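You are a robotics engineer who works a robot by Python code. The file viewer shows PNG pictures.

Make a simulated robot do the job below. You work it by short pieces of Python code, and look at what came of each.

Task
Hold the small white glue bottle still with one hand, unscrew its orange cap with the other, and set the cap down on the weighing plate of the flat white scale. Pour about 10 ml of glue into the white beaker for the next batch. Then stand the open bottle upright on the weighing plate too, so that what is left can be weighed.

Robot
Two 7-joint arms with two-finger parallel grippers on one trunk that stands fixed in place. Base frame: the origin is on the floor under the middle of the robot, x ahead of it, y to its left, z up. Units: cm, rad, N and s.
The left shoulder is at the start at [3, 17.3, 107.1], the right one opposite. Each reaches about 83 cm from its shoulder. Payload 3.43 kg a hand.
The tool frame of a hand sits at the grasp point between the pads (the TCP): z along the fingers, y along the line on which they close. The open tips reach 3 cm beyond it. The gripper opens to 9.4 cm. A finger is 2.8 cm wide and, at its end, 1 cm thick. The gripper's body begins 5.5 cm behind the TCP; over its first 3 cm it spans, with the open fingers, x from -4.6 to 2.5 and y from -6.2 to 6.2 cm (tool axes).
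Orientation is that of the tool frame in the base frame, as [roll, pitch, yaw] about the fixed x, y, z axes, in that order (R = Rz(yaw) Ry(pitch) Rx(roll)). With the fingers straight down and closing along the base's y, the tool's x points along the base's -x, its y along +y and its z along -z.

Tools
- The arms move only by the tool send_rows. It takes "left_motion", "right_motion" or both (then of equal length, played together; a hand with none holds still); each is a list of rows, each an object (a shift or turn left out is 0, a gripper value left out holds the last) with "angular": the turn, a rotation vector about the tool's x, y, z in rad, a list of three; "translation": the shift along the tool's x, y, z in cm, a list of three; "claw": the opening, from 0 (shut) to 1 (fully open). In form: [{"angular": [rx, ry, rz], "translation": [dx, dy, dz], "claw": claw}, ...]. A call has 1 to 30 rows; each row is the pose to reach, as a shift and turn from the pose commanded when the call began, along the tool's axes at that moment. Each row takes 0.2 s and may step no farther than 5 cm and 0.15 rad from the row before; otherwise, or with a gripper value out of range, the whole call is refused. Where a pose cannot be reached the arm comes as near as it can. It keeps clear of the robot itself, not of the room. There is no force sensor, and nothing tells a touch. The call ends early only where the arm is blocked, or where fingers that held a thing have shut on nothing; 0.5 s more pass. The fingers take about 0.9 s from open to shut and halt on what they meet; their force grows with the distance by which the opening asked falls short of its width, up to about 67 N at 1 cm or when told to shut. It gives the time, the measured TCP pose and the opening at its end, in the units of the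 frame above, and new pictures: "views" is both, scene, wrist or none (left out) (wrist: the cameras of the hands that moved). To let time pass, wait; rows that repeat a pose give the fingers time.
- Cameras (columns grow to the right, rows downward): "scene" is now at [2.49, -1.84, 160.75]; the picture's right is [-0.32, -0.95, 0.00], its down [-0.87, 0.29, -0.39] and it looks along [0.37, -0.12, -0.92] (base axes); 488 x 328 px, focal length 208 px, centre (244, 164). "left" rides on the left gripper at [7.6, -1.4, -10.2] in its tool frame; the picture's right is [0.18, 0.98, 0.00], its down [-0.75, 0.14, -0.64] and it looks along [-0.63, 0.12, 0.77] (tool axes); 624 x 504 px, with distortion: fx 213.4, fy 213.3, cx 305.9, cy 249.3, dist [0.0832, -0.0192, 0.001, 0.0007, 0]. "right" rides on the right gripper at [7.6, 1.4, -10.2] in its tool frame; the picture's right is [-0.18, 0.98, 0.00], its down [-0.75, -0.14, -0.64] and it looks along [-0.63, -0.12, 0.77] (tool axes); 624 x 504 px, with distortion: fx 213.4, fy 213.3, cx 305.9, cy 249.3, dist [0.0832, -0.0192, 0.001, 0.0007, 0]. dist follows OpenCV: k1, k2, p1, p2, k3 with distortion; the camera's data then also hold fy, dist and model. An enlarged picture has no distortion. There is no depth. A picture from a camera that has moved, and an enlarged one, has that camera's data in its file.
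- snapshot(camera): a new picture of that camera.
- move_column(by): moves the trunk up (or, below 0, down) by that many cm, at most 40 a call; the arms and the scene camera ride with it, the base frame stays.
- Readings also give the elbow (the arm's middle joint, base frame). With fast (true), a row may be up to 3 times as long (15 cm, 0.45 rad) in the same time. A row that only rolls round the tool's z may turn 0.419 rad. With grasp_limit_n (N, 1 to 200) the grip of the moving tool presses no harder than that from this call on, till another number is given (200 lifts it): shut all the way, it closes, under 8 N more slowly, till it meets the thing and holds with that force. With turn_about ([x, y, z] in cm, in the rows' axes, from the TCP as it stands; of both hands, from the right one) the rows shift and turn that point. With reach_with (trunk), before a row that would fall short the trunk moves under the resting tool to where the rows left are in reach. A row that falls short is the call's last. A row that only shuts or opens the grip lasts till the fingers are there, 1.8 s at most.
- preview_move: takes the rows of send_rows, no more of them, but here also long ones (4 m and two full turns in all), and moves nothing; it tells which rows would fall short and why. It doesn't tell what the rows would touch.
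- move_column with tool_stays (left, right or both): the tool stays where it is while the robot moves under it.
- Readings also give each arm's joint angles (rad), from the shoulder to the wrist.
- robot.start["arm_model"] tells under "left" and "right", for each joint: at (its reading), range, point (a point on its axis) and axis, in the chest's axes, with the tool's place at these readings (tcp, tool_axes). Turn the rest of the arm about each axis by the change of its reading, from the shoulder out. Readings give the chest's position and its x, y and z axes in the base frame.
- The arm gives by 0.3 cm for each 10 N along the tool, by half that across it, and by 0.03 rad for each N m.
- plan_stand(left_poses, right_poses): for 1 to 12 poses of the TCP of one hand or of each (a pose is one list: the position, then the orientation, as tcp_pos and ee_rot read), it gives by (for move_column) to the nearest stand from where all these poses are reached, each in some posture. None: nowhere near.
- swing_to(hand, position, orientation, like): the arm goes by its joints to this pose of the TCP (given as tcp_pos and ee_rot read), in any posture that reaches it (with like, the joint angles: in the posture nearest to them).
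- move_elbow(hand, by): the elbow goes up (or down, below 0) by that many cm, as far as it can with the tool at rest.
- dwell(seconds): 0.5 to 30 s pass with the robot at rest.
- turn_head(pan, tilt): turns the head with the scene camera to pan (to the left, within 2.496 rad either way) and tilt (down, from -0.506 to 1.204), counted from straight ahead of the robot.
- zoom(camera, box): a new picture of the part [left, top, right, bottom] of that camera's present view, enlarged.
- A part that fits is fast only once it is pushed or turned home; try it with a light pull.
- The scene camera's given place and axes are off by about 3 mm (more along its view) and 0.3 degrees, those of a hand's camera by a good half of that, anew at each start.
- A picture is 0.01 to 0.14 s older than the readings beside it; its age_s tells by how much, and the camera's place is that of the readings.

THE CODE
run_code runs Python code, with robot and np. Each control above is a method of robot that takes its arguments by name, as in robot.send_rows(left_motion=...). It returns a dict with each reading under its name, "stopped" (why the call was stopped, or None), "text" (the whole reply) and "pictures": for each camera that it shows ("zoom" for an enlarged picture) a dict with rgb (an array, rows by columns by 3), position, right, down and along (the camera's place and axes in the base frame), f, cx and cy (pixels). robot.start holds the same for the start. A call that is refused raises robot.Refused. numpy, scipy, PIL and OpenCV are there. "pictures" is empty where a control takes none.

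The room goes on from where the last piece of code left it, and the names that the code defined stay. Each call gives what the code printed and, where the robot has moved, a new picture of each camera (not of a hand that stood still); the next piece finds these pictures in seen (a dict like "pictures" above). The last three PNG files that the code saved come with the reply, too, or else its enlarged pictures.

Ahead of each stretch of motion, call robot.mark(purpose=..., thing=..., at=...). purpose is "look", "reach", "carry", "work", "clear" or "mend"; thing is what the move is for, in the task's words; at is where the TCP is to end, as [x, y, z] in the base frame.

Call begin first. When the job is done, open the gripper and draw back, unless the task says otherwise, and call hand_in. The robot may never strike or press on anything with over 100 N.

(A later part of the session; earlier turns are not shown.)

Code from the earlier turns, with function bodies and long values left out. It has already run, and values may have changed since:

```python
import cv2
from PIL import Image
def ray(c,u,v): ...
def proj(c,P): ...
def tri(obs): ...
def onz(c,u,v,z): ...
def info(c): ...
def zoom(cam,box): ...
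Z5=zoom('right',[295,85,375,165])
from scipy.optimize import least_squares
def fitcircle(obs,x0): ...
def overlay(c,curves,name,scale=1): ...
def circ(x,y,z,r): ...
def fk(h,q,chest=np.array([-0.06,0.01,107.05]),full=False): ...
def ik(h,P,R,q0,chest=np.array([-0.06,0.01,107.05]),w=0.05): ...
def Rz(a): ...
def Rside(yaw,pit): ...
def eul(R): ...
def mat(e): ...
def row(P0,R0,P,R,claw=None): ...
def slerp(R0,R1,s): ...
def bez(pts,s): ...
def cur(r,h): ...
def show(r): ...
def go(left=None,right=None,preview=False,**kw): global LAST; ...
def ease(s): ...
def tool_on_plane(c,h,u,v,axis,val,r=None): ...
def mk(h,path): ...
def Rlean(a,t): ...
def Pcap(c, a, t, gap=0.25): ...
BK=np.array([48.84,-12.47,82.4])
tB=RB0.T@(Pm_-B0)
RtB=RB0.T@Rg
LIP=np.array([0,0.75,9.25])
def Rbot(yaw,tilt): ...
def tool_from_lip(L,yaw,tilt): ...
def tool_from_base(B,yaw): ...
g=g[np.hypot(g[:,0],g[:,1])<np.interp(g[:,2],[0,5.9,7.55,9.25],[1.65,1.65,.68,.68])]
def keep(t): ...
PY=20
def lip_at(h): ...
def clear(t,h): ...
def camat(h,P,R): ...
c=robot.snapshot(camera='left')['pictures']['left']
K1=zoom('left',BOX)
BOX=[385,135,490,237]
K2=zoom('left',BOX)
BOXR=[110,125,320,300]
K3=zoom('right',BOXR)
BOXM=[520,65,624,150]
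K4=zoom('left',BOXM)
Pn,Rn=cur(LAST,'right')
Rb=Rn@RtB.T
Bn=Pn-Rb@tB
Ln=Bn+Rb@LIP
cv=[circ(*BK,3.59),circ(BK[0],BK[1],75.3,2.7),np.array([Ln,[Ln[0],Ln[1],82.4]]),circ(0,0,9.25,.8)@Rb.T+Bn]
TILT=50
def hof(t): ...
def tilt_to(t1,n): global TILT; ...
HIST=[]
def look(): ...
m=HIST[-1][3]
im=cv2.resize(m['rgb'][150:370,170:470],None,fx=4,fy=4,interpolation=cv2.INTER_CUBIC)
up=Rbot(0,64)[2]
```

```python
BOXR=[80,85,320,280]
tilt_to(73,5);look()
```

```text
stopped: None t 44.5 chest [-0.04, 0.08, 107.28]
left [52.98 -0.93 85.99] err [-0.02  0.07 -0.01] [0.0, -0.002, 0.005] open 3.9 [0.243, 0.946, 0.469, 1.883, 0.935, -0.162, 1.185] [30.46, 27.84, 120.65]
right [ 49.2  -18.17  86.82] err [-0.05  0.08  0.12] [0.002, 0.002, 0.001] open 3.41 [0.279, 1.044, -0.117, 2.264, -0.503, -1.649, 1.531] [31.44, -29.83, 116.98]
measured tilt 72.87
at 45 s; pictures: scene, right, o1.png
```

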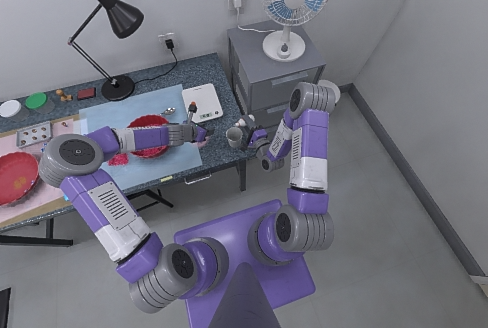

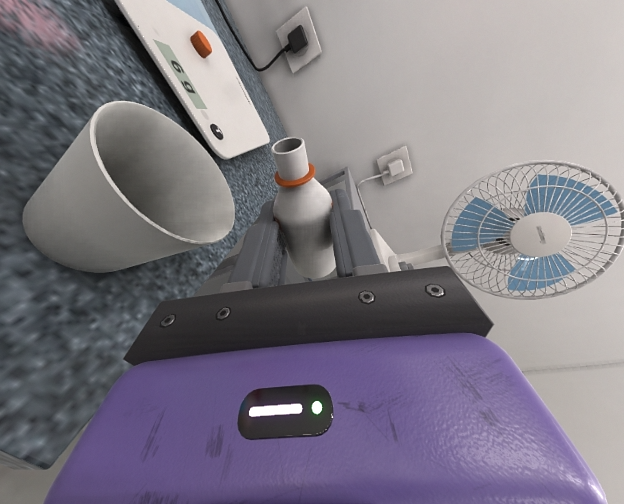

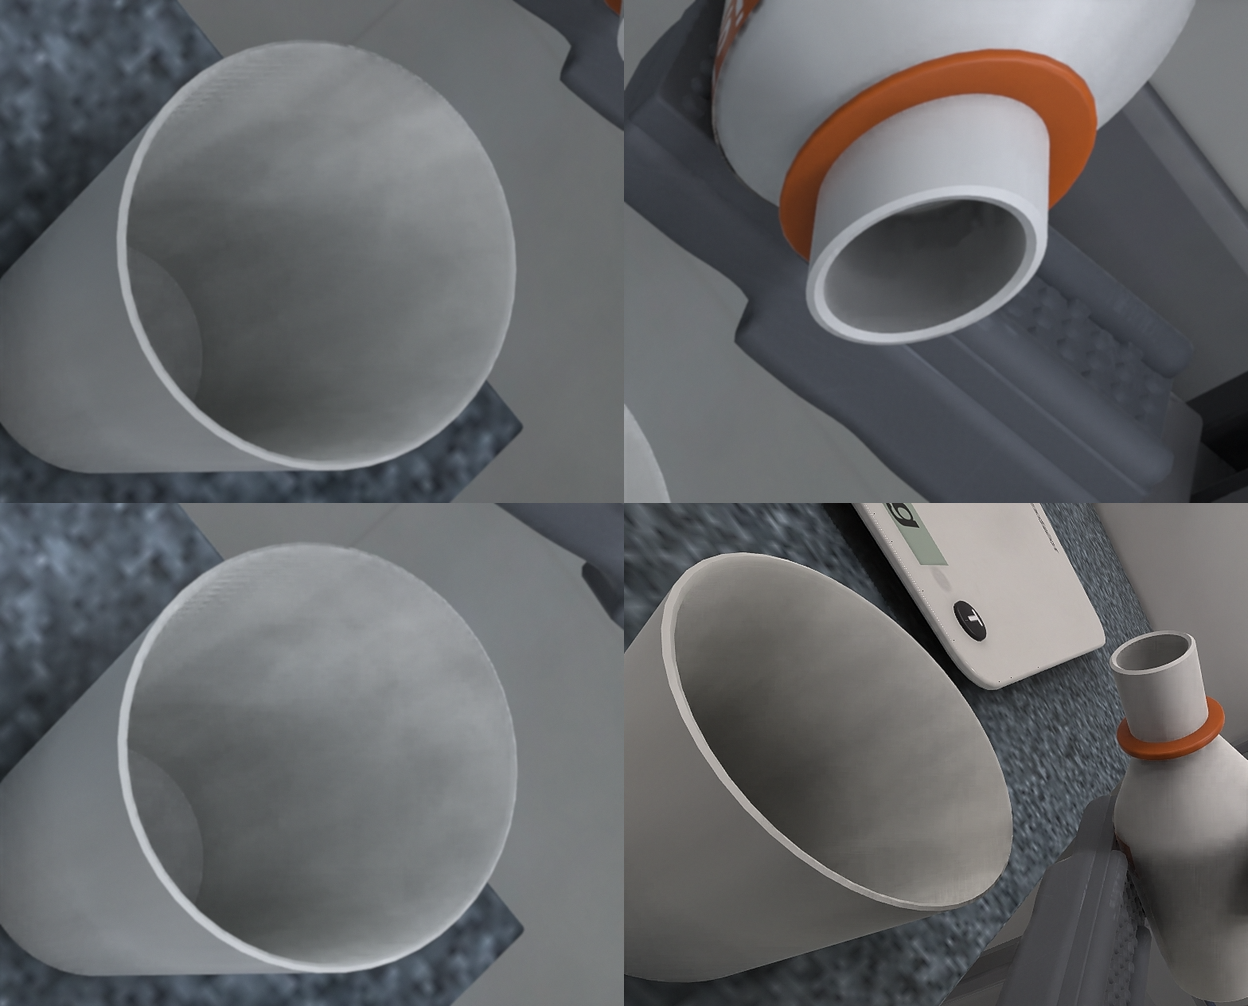

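```python
tilt_to(79,4);look()
```

```text
stopped: None t 45.6 chest [-0.03, 0.06, 107.28]
left [52.98 -0.95 85.99] err [-0.02  0.05 -0.01] [0.001, -0.001, 0.005] open 3.9 [0.243, 0.946, 0.469, 1.883, 0.935, -0.162, 1.185] [30.46, 27.84, 120.65]
right [ 49.43 -18.42  86.71] err [ 0.16 -0.11 -0.07] [0.003, -0.001, 0.004] open 3.41 [0.262, 1.059, -0.141, 2.253, -0.501, -1.684, 1.447] [31.78, -29.35, 116.06]
measured tilt 78.85
at 47 s; pictures: scene, right, o1.png
```

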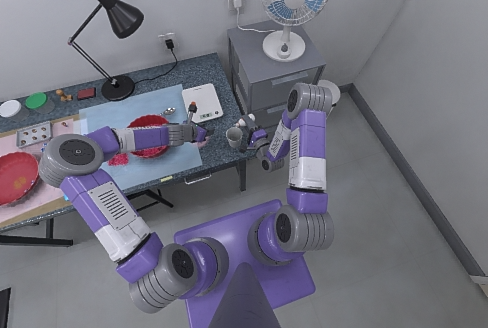

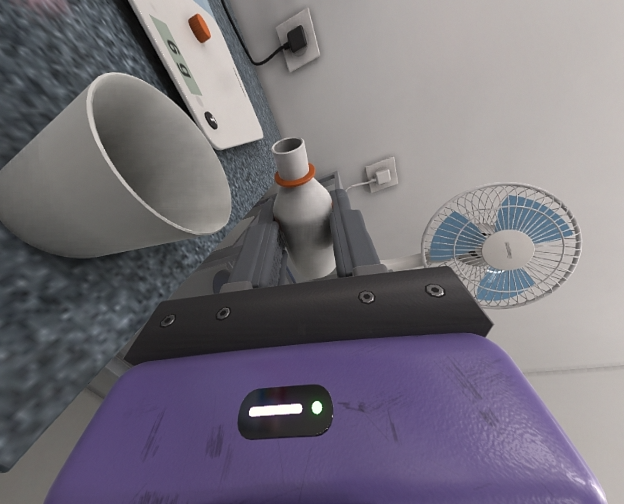

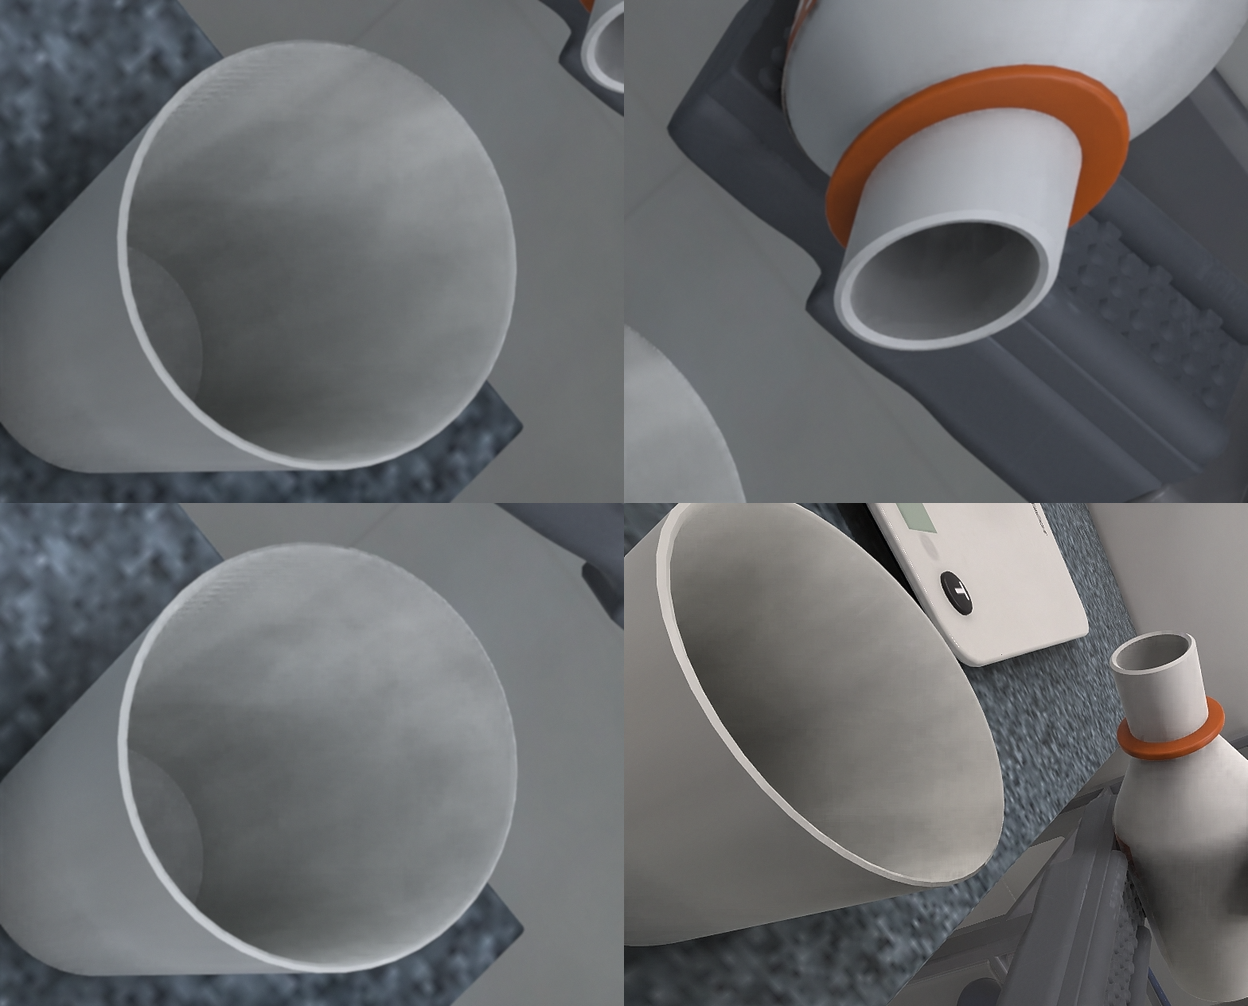

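```python
tilt_to(83,4);look()
```

```text
stopped: None t 52.5 chest [-0.03, 0.07, 107.28]
left [52.98 -0.94 85.99] err [-0.02  0.06 -0.01] [-0.001, -0.002, 0.003] open 3.9 [0.243, 0.946, 0.469, 1.883, 0.935, -0.162, 1.185] [30.46, 27.84, 120.65]
right [ 49.31 -18.28  86.83] err [0.04 0.04 0.02] [-0.0, 0.005, 0.003] open 3.41 [0.244, 1.063, -0.155, 2.253, -0.49, -1.702, 1.386] [31.87, -29.01, 116.47]
measured tilt 82.91
at 54 s; pictures: scene, right, o1.png
```

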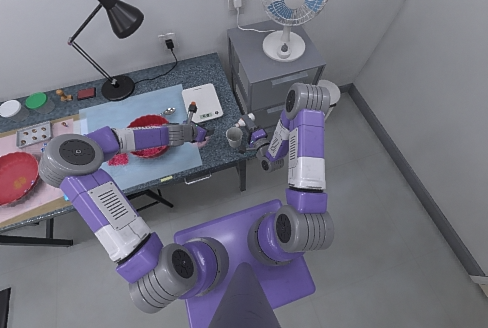

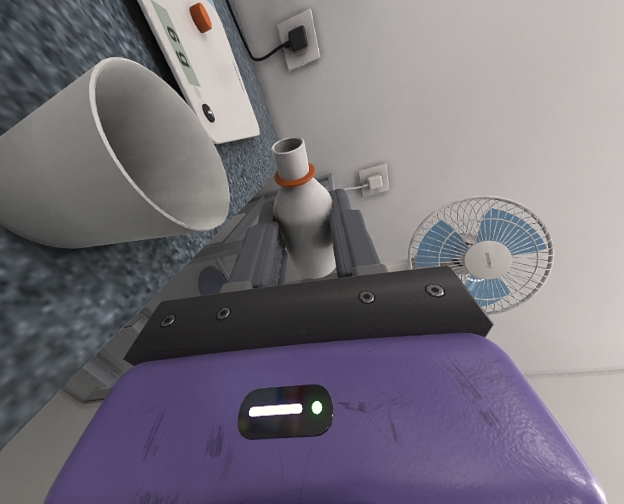

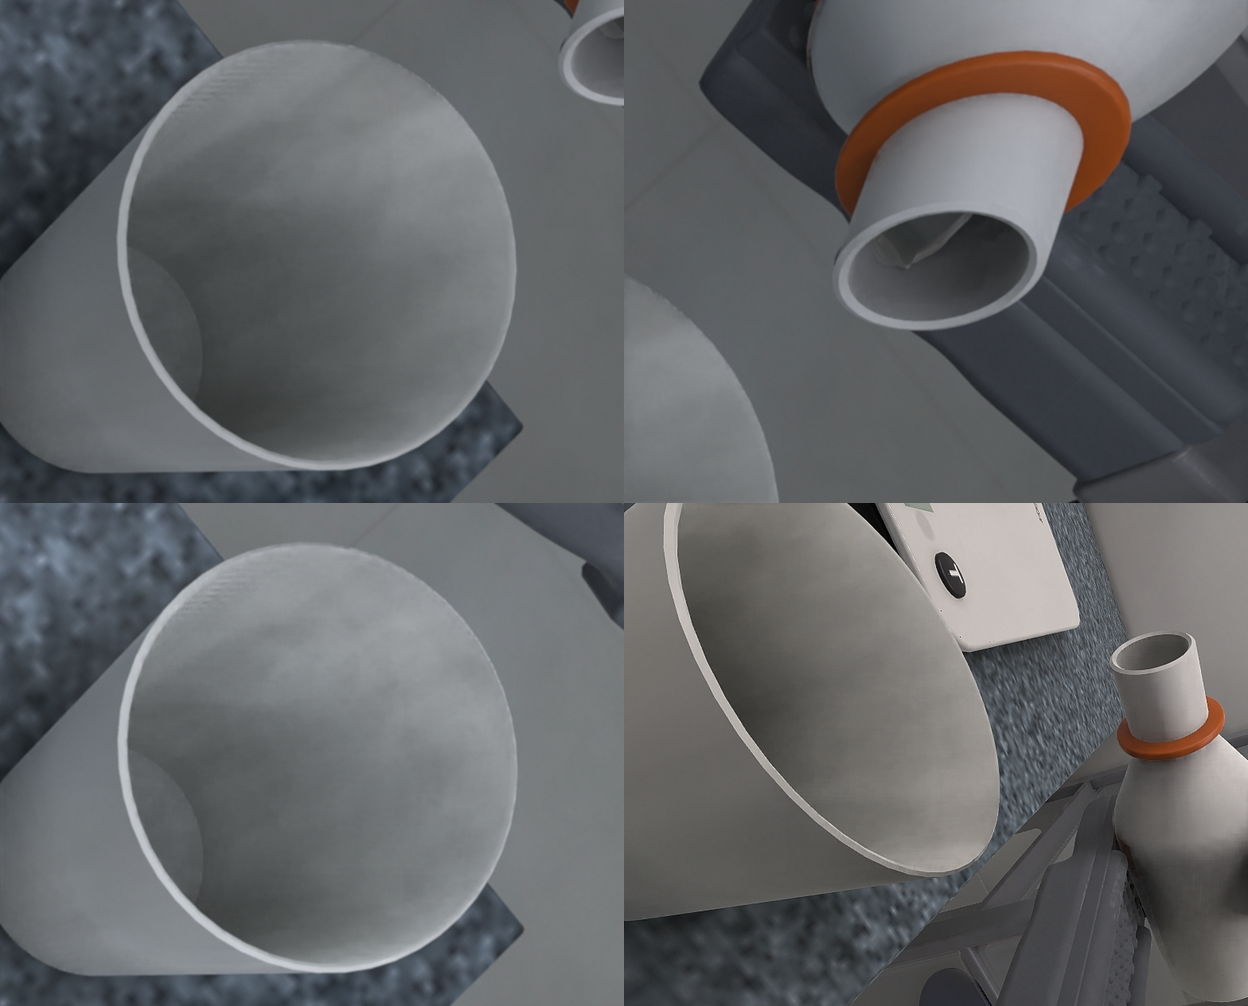

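```python
tilt_to(87.5,6);look()
```

```text
stopped: None t 59.8 chest [-0.03, -0.02, 107.21]
left [52.98 -0.95 85.99] err [-0.02  0.05 -0.01] [-0.001, -0.002, 0.002] open 3.9 [0.241, 0.944, 0.468, 1.883, 0.939, -0.161, 1.185] [30.59, 27.68, 120.66]
right [ 49.31 -18.3   86.8 ] err [ 0.04 -0.    0.02] [0.0, -0.0, 0.002] open 3.41 [0.213, 1.08, -0.188, 2.244, -0.478, -1.735, 1.335] [32.07, -28.22, 115.91]
measured tilt 87.5
at 61 s; pictures: scene, right, o1.png
```

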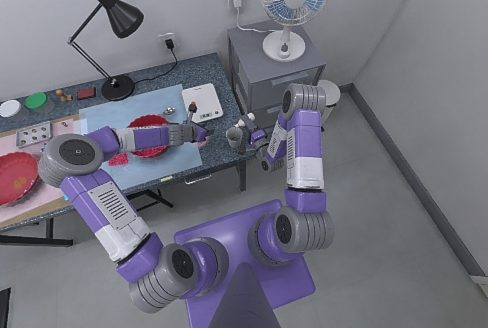

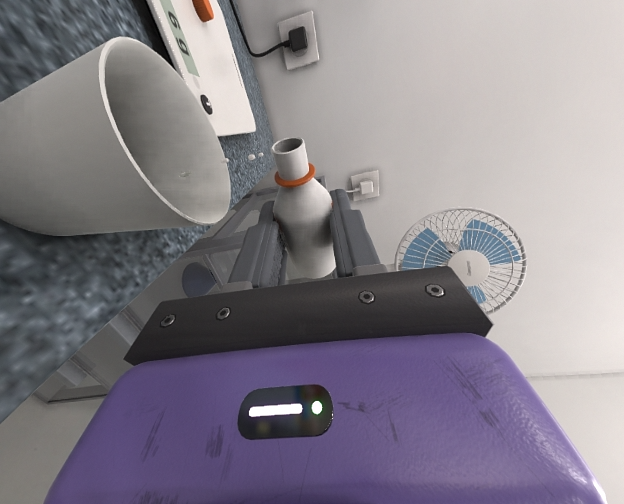

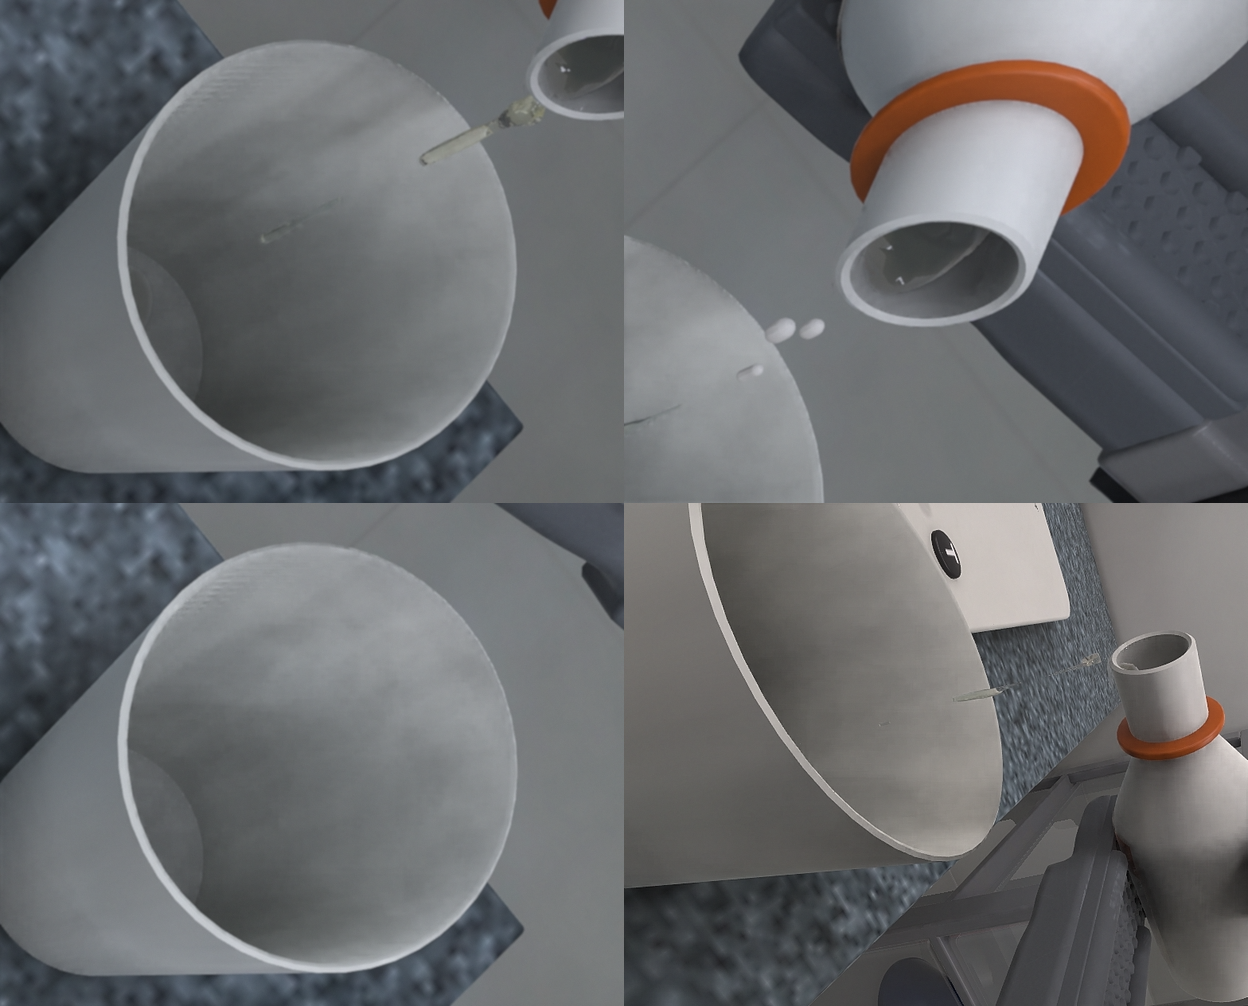

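```python
look()
def lvl(a):
    x0,y0,x1,y1=110,215,270,445;k=4
    def crop(im): return np.clip((cv2.resize(im[y0:y1,x0:x1],None,fx=k,fy=k,interpolation=cv2.INTER_CUBIC).astype(float)-55)*3.2,0,255).astype(np.uint8)
    A=crop(a['rgb']);B=A.copy()
    for dz,col in((0,(0,255,0)),(0.455,(255,0,0))):
        q=(proj(K2,circ(FL[0],FL[1],FL[2]+dz,FL[3]+0.115*dz))+0.5-[x0,y0])*k-0.5
        for p in q: cv2.circle(B,tuple(int(v) for v in np.round(p)),2,col,-1)
    Image.fromarray(np.hstack([crop(HIST[3][1]['rgb']),A,B])).save('o2.png')
pts_=[(130,247),(165,267),(190,300),(202,340),(202,370),(197,398)]
s_=least_squares(lambda p:[np.hypot(*(onz(K2,u_,v_,75.2)[:2]-p))-2.63 for u_,v_ in pts_],[48.9,-12.4]);FL=[*s_.x,75.2,2.63];print(FL,s_.fun)
lvl(HIST[-1][1])
```

```text
[np.float64(49.08626919940005), np.float64(-12.33622813491188), 75.2, 2.63] [-0.02  0.02  0.01 -0.01 -0.02  0.02]
at 63 s; pictures: o1.png, o2.png
```

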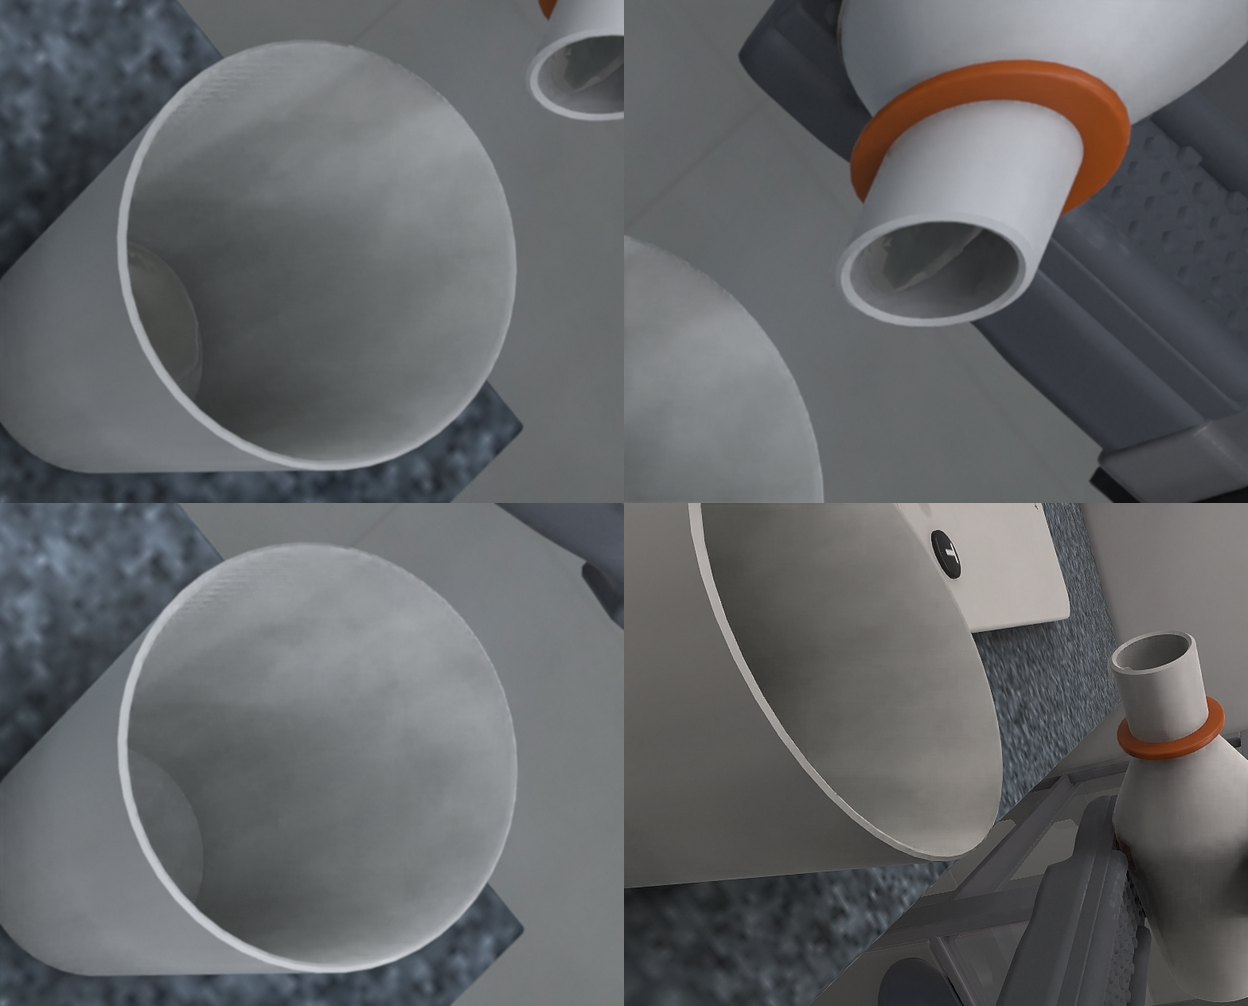

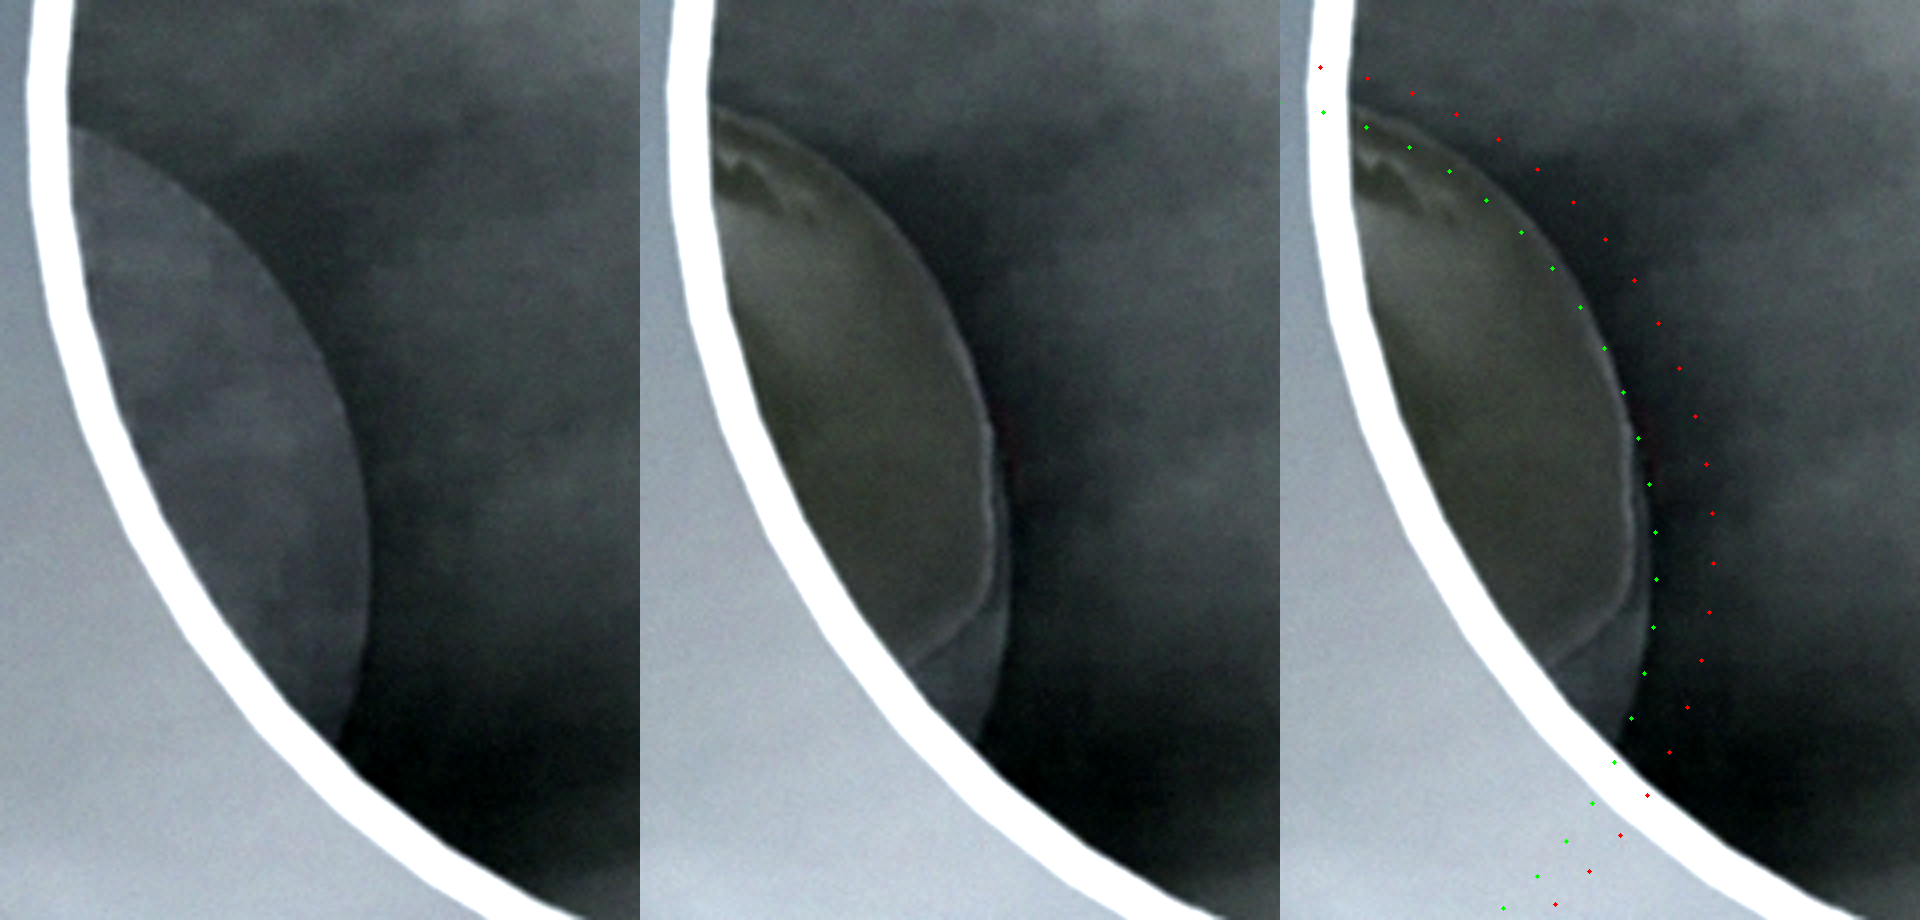

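```python
a_before=zoom('left',BOX);lvl(a_before);import shutil;shutil.copy('o2.png','o0.png')
tilt_to(89.8,4);look();shutil.copy('o1.png','o3.png')
```

```text
stopped: None t 63.9 chest [-0.03, -0.02, 107.2]
left [52.98 -0.94 85.99] err [-0.02  0.06 -0.01] [0.0, -0.0, 0.003] open 3.9 [0.241, 0.944, 0.468, 1.883, 0.939, -0.161, 1.185] [30.59, 27.68, 120.66]
right [ 49.32 -18.29  86.76] err [ 0.06 -0.01  0.02] [0.003, 0.002, 0.002] open 3.37 [0.206, 1.087, -0.197, 2.241, -0.476, -1.745, 1.306] [32.33, -27.93, 116.12]
measured tilt 89.58
at 64 s; pictures: scene, o0.png, o1.png, o3.png
```

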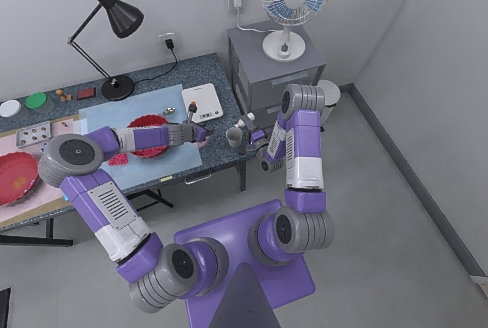

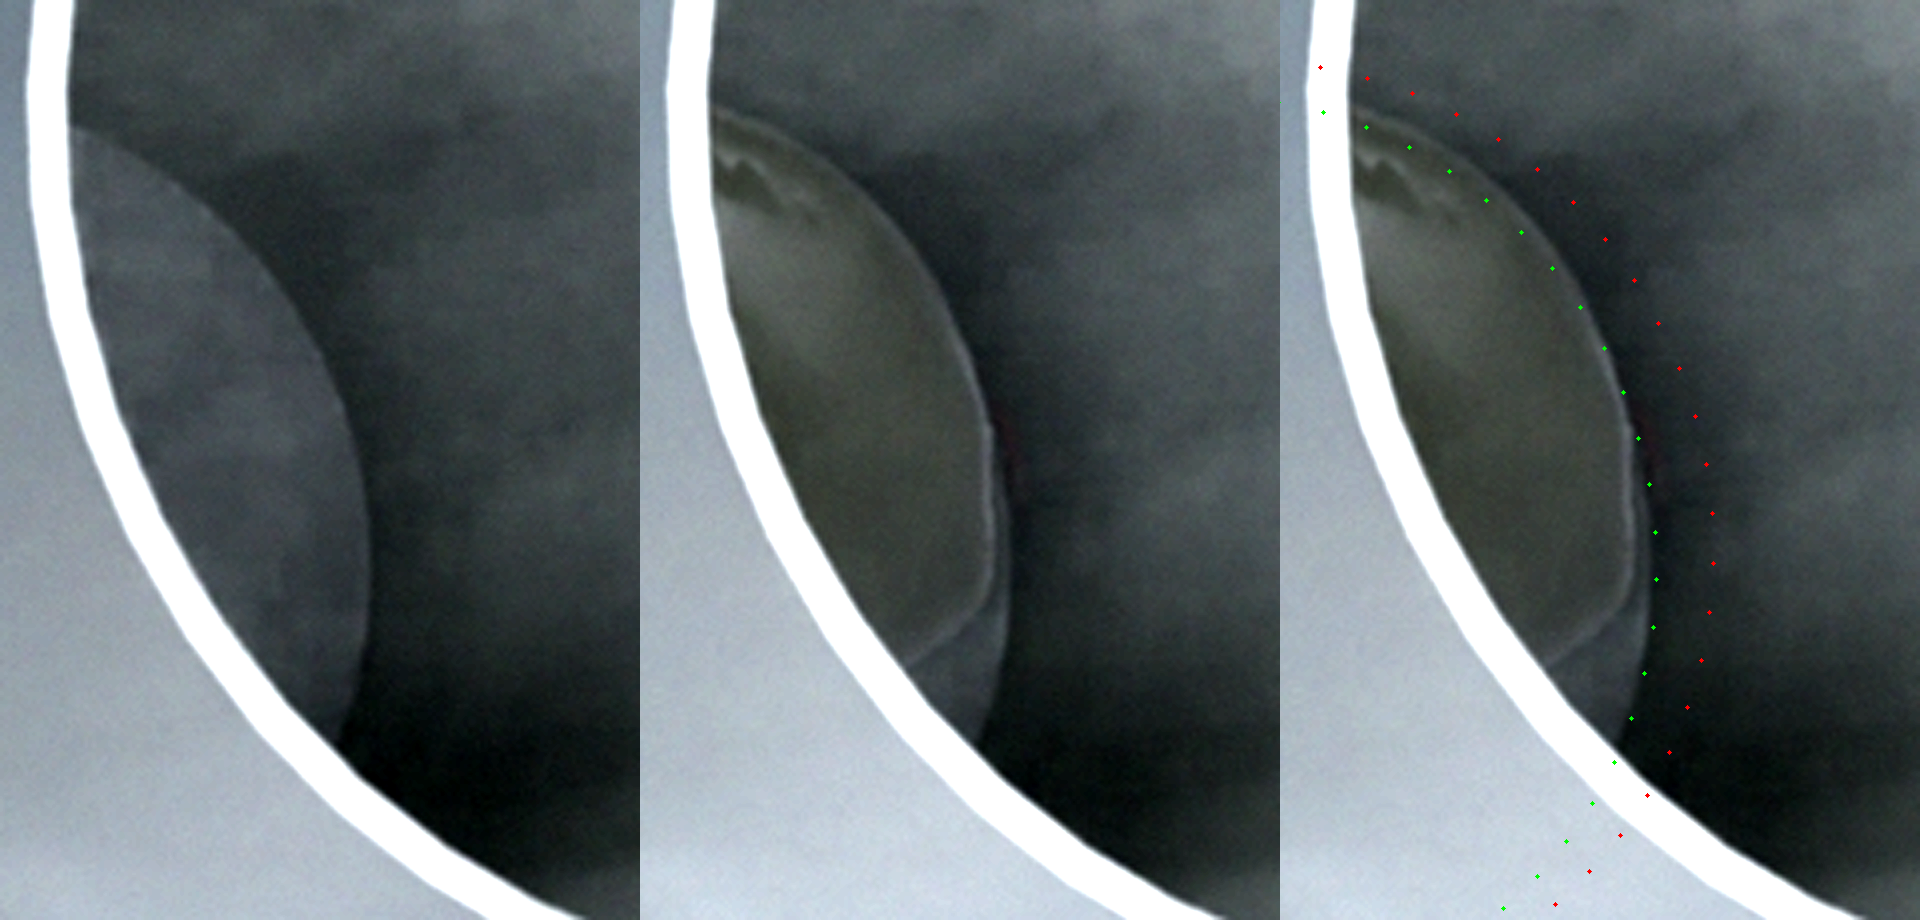

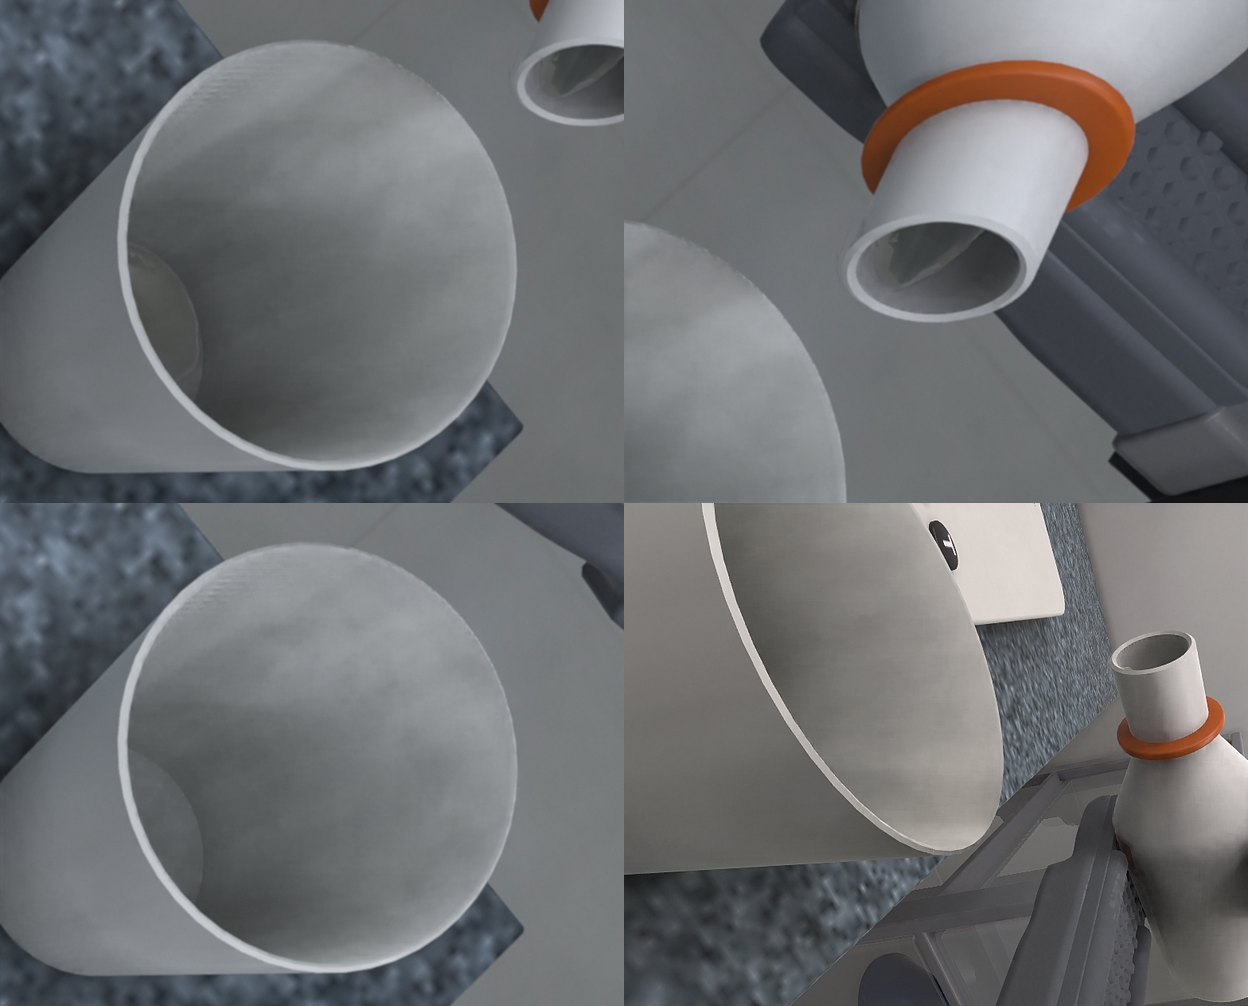

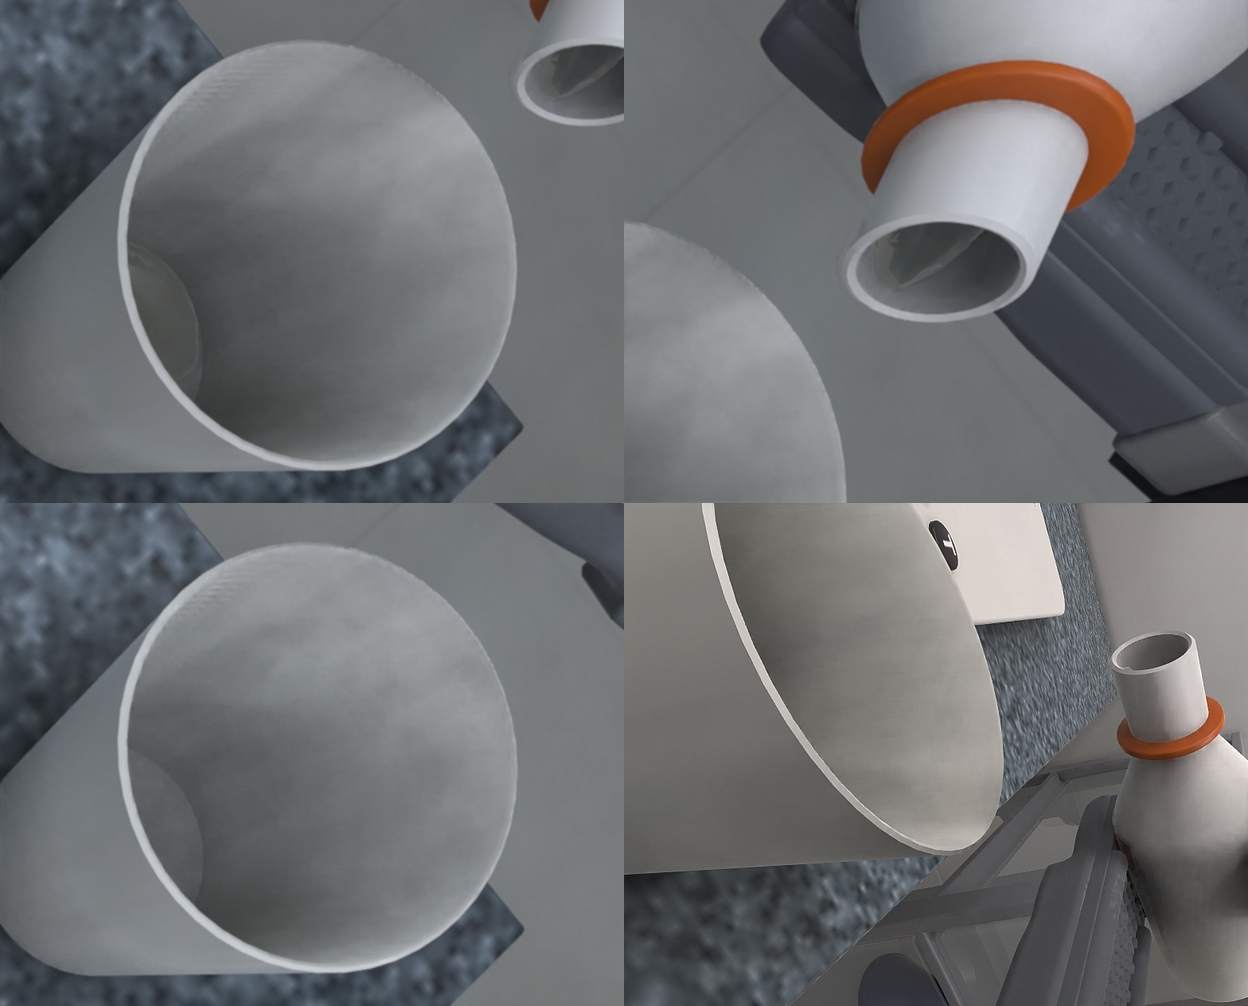

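```python
look();lvl(HIST[-1][1])
```

```text
at 64 s; pictures: o1.png, o2.png
```

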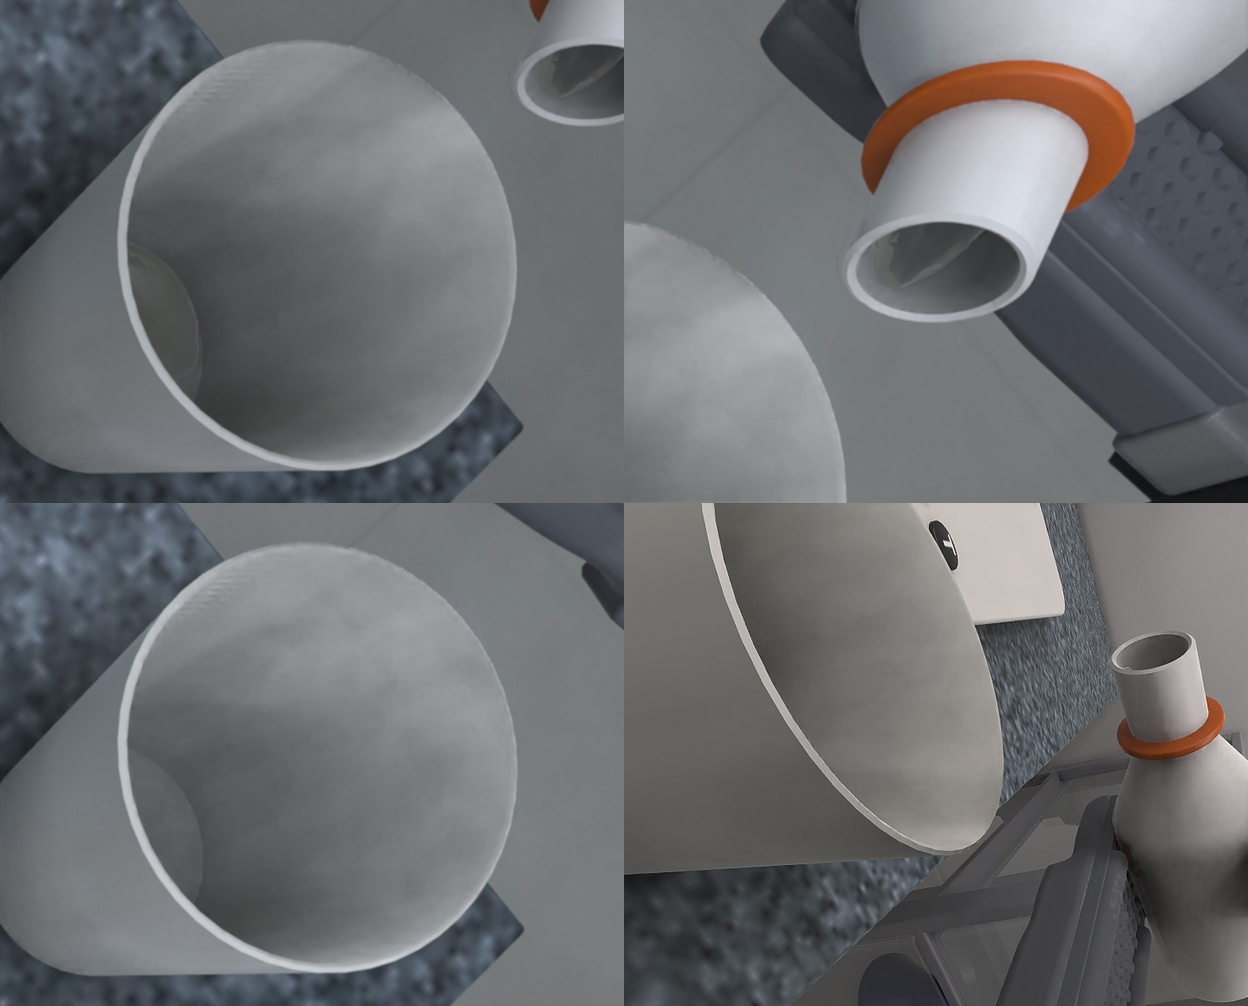

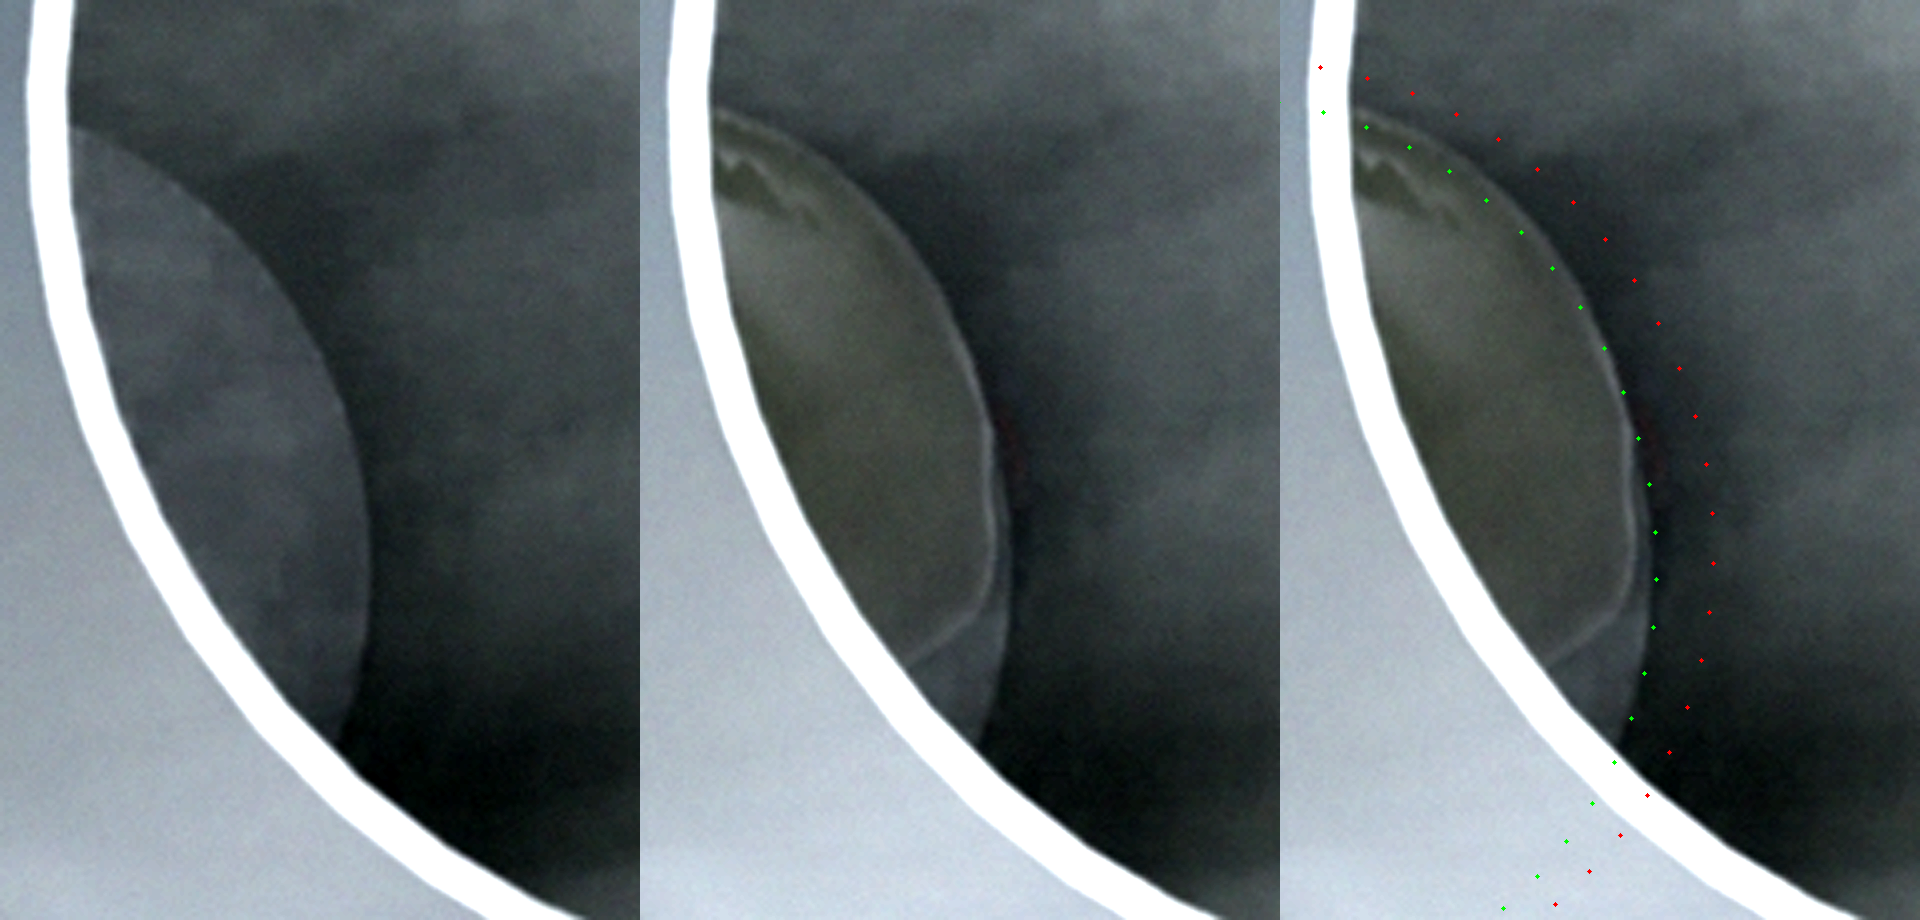

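```python
r=robot.dwell(seconds=2);show(r)
look();lvl(HIST[-1][1])
```

```text
stopped: None t 65.9 chest [-0.03, -0.02, 107.21]
left [52.98 -0.94 85.99] err [-0.02  0.06 -0.01] [0.001, -0.001, 0.005] open 3.9 [0.241, 0.944, 0.468, 1.883, 0.939, -0.161, 1.185] [30.59, 27.68, 120.66]
right [ 49.31 -18.3   86.76] err [ 0.05 -0.02  0.02] [-0.001, 0.003, 0.004] open 3.37 [0.204, 1.086, -0.199, 2.243, -0.475, -1.744, 1.304] [32.33, -27.93, 116.12]
at 66 s; pictures: scene, o1.png, o2.png
```

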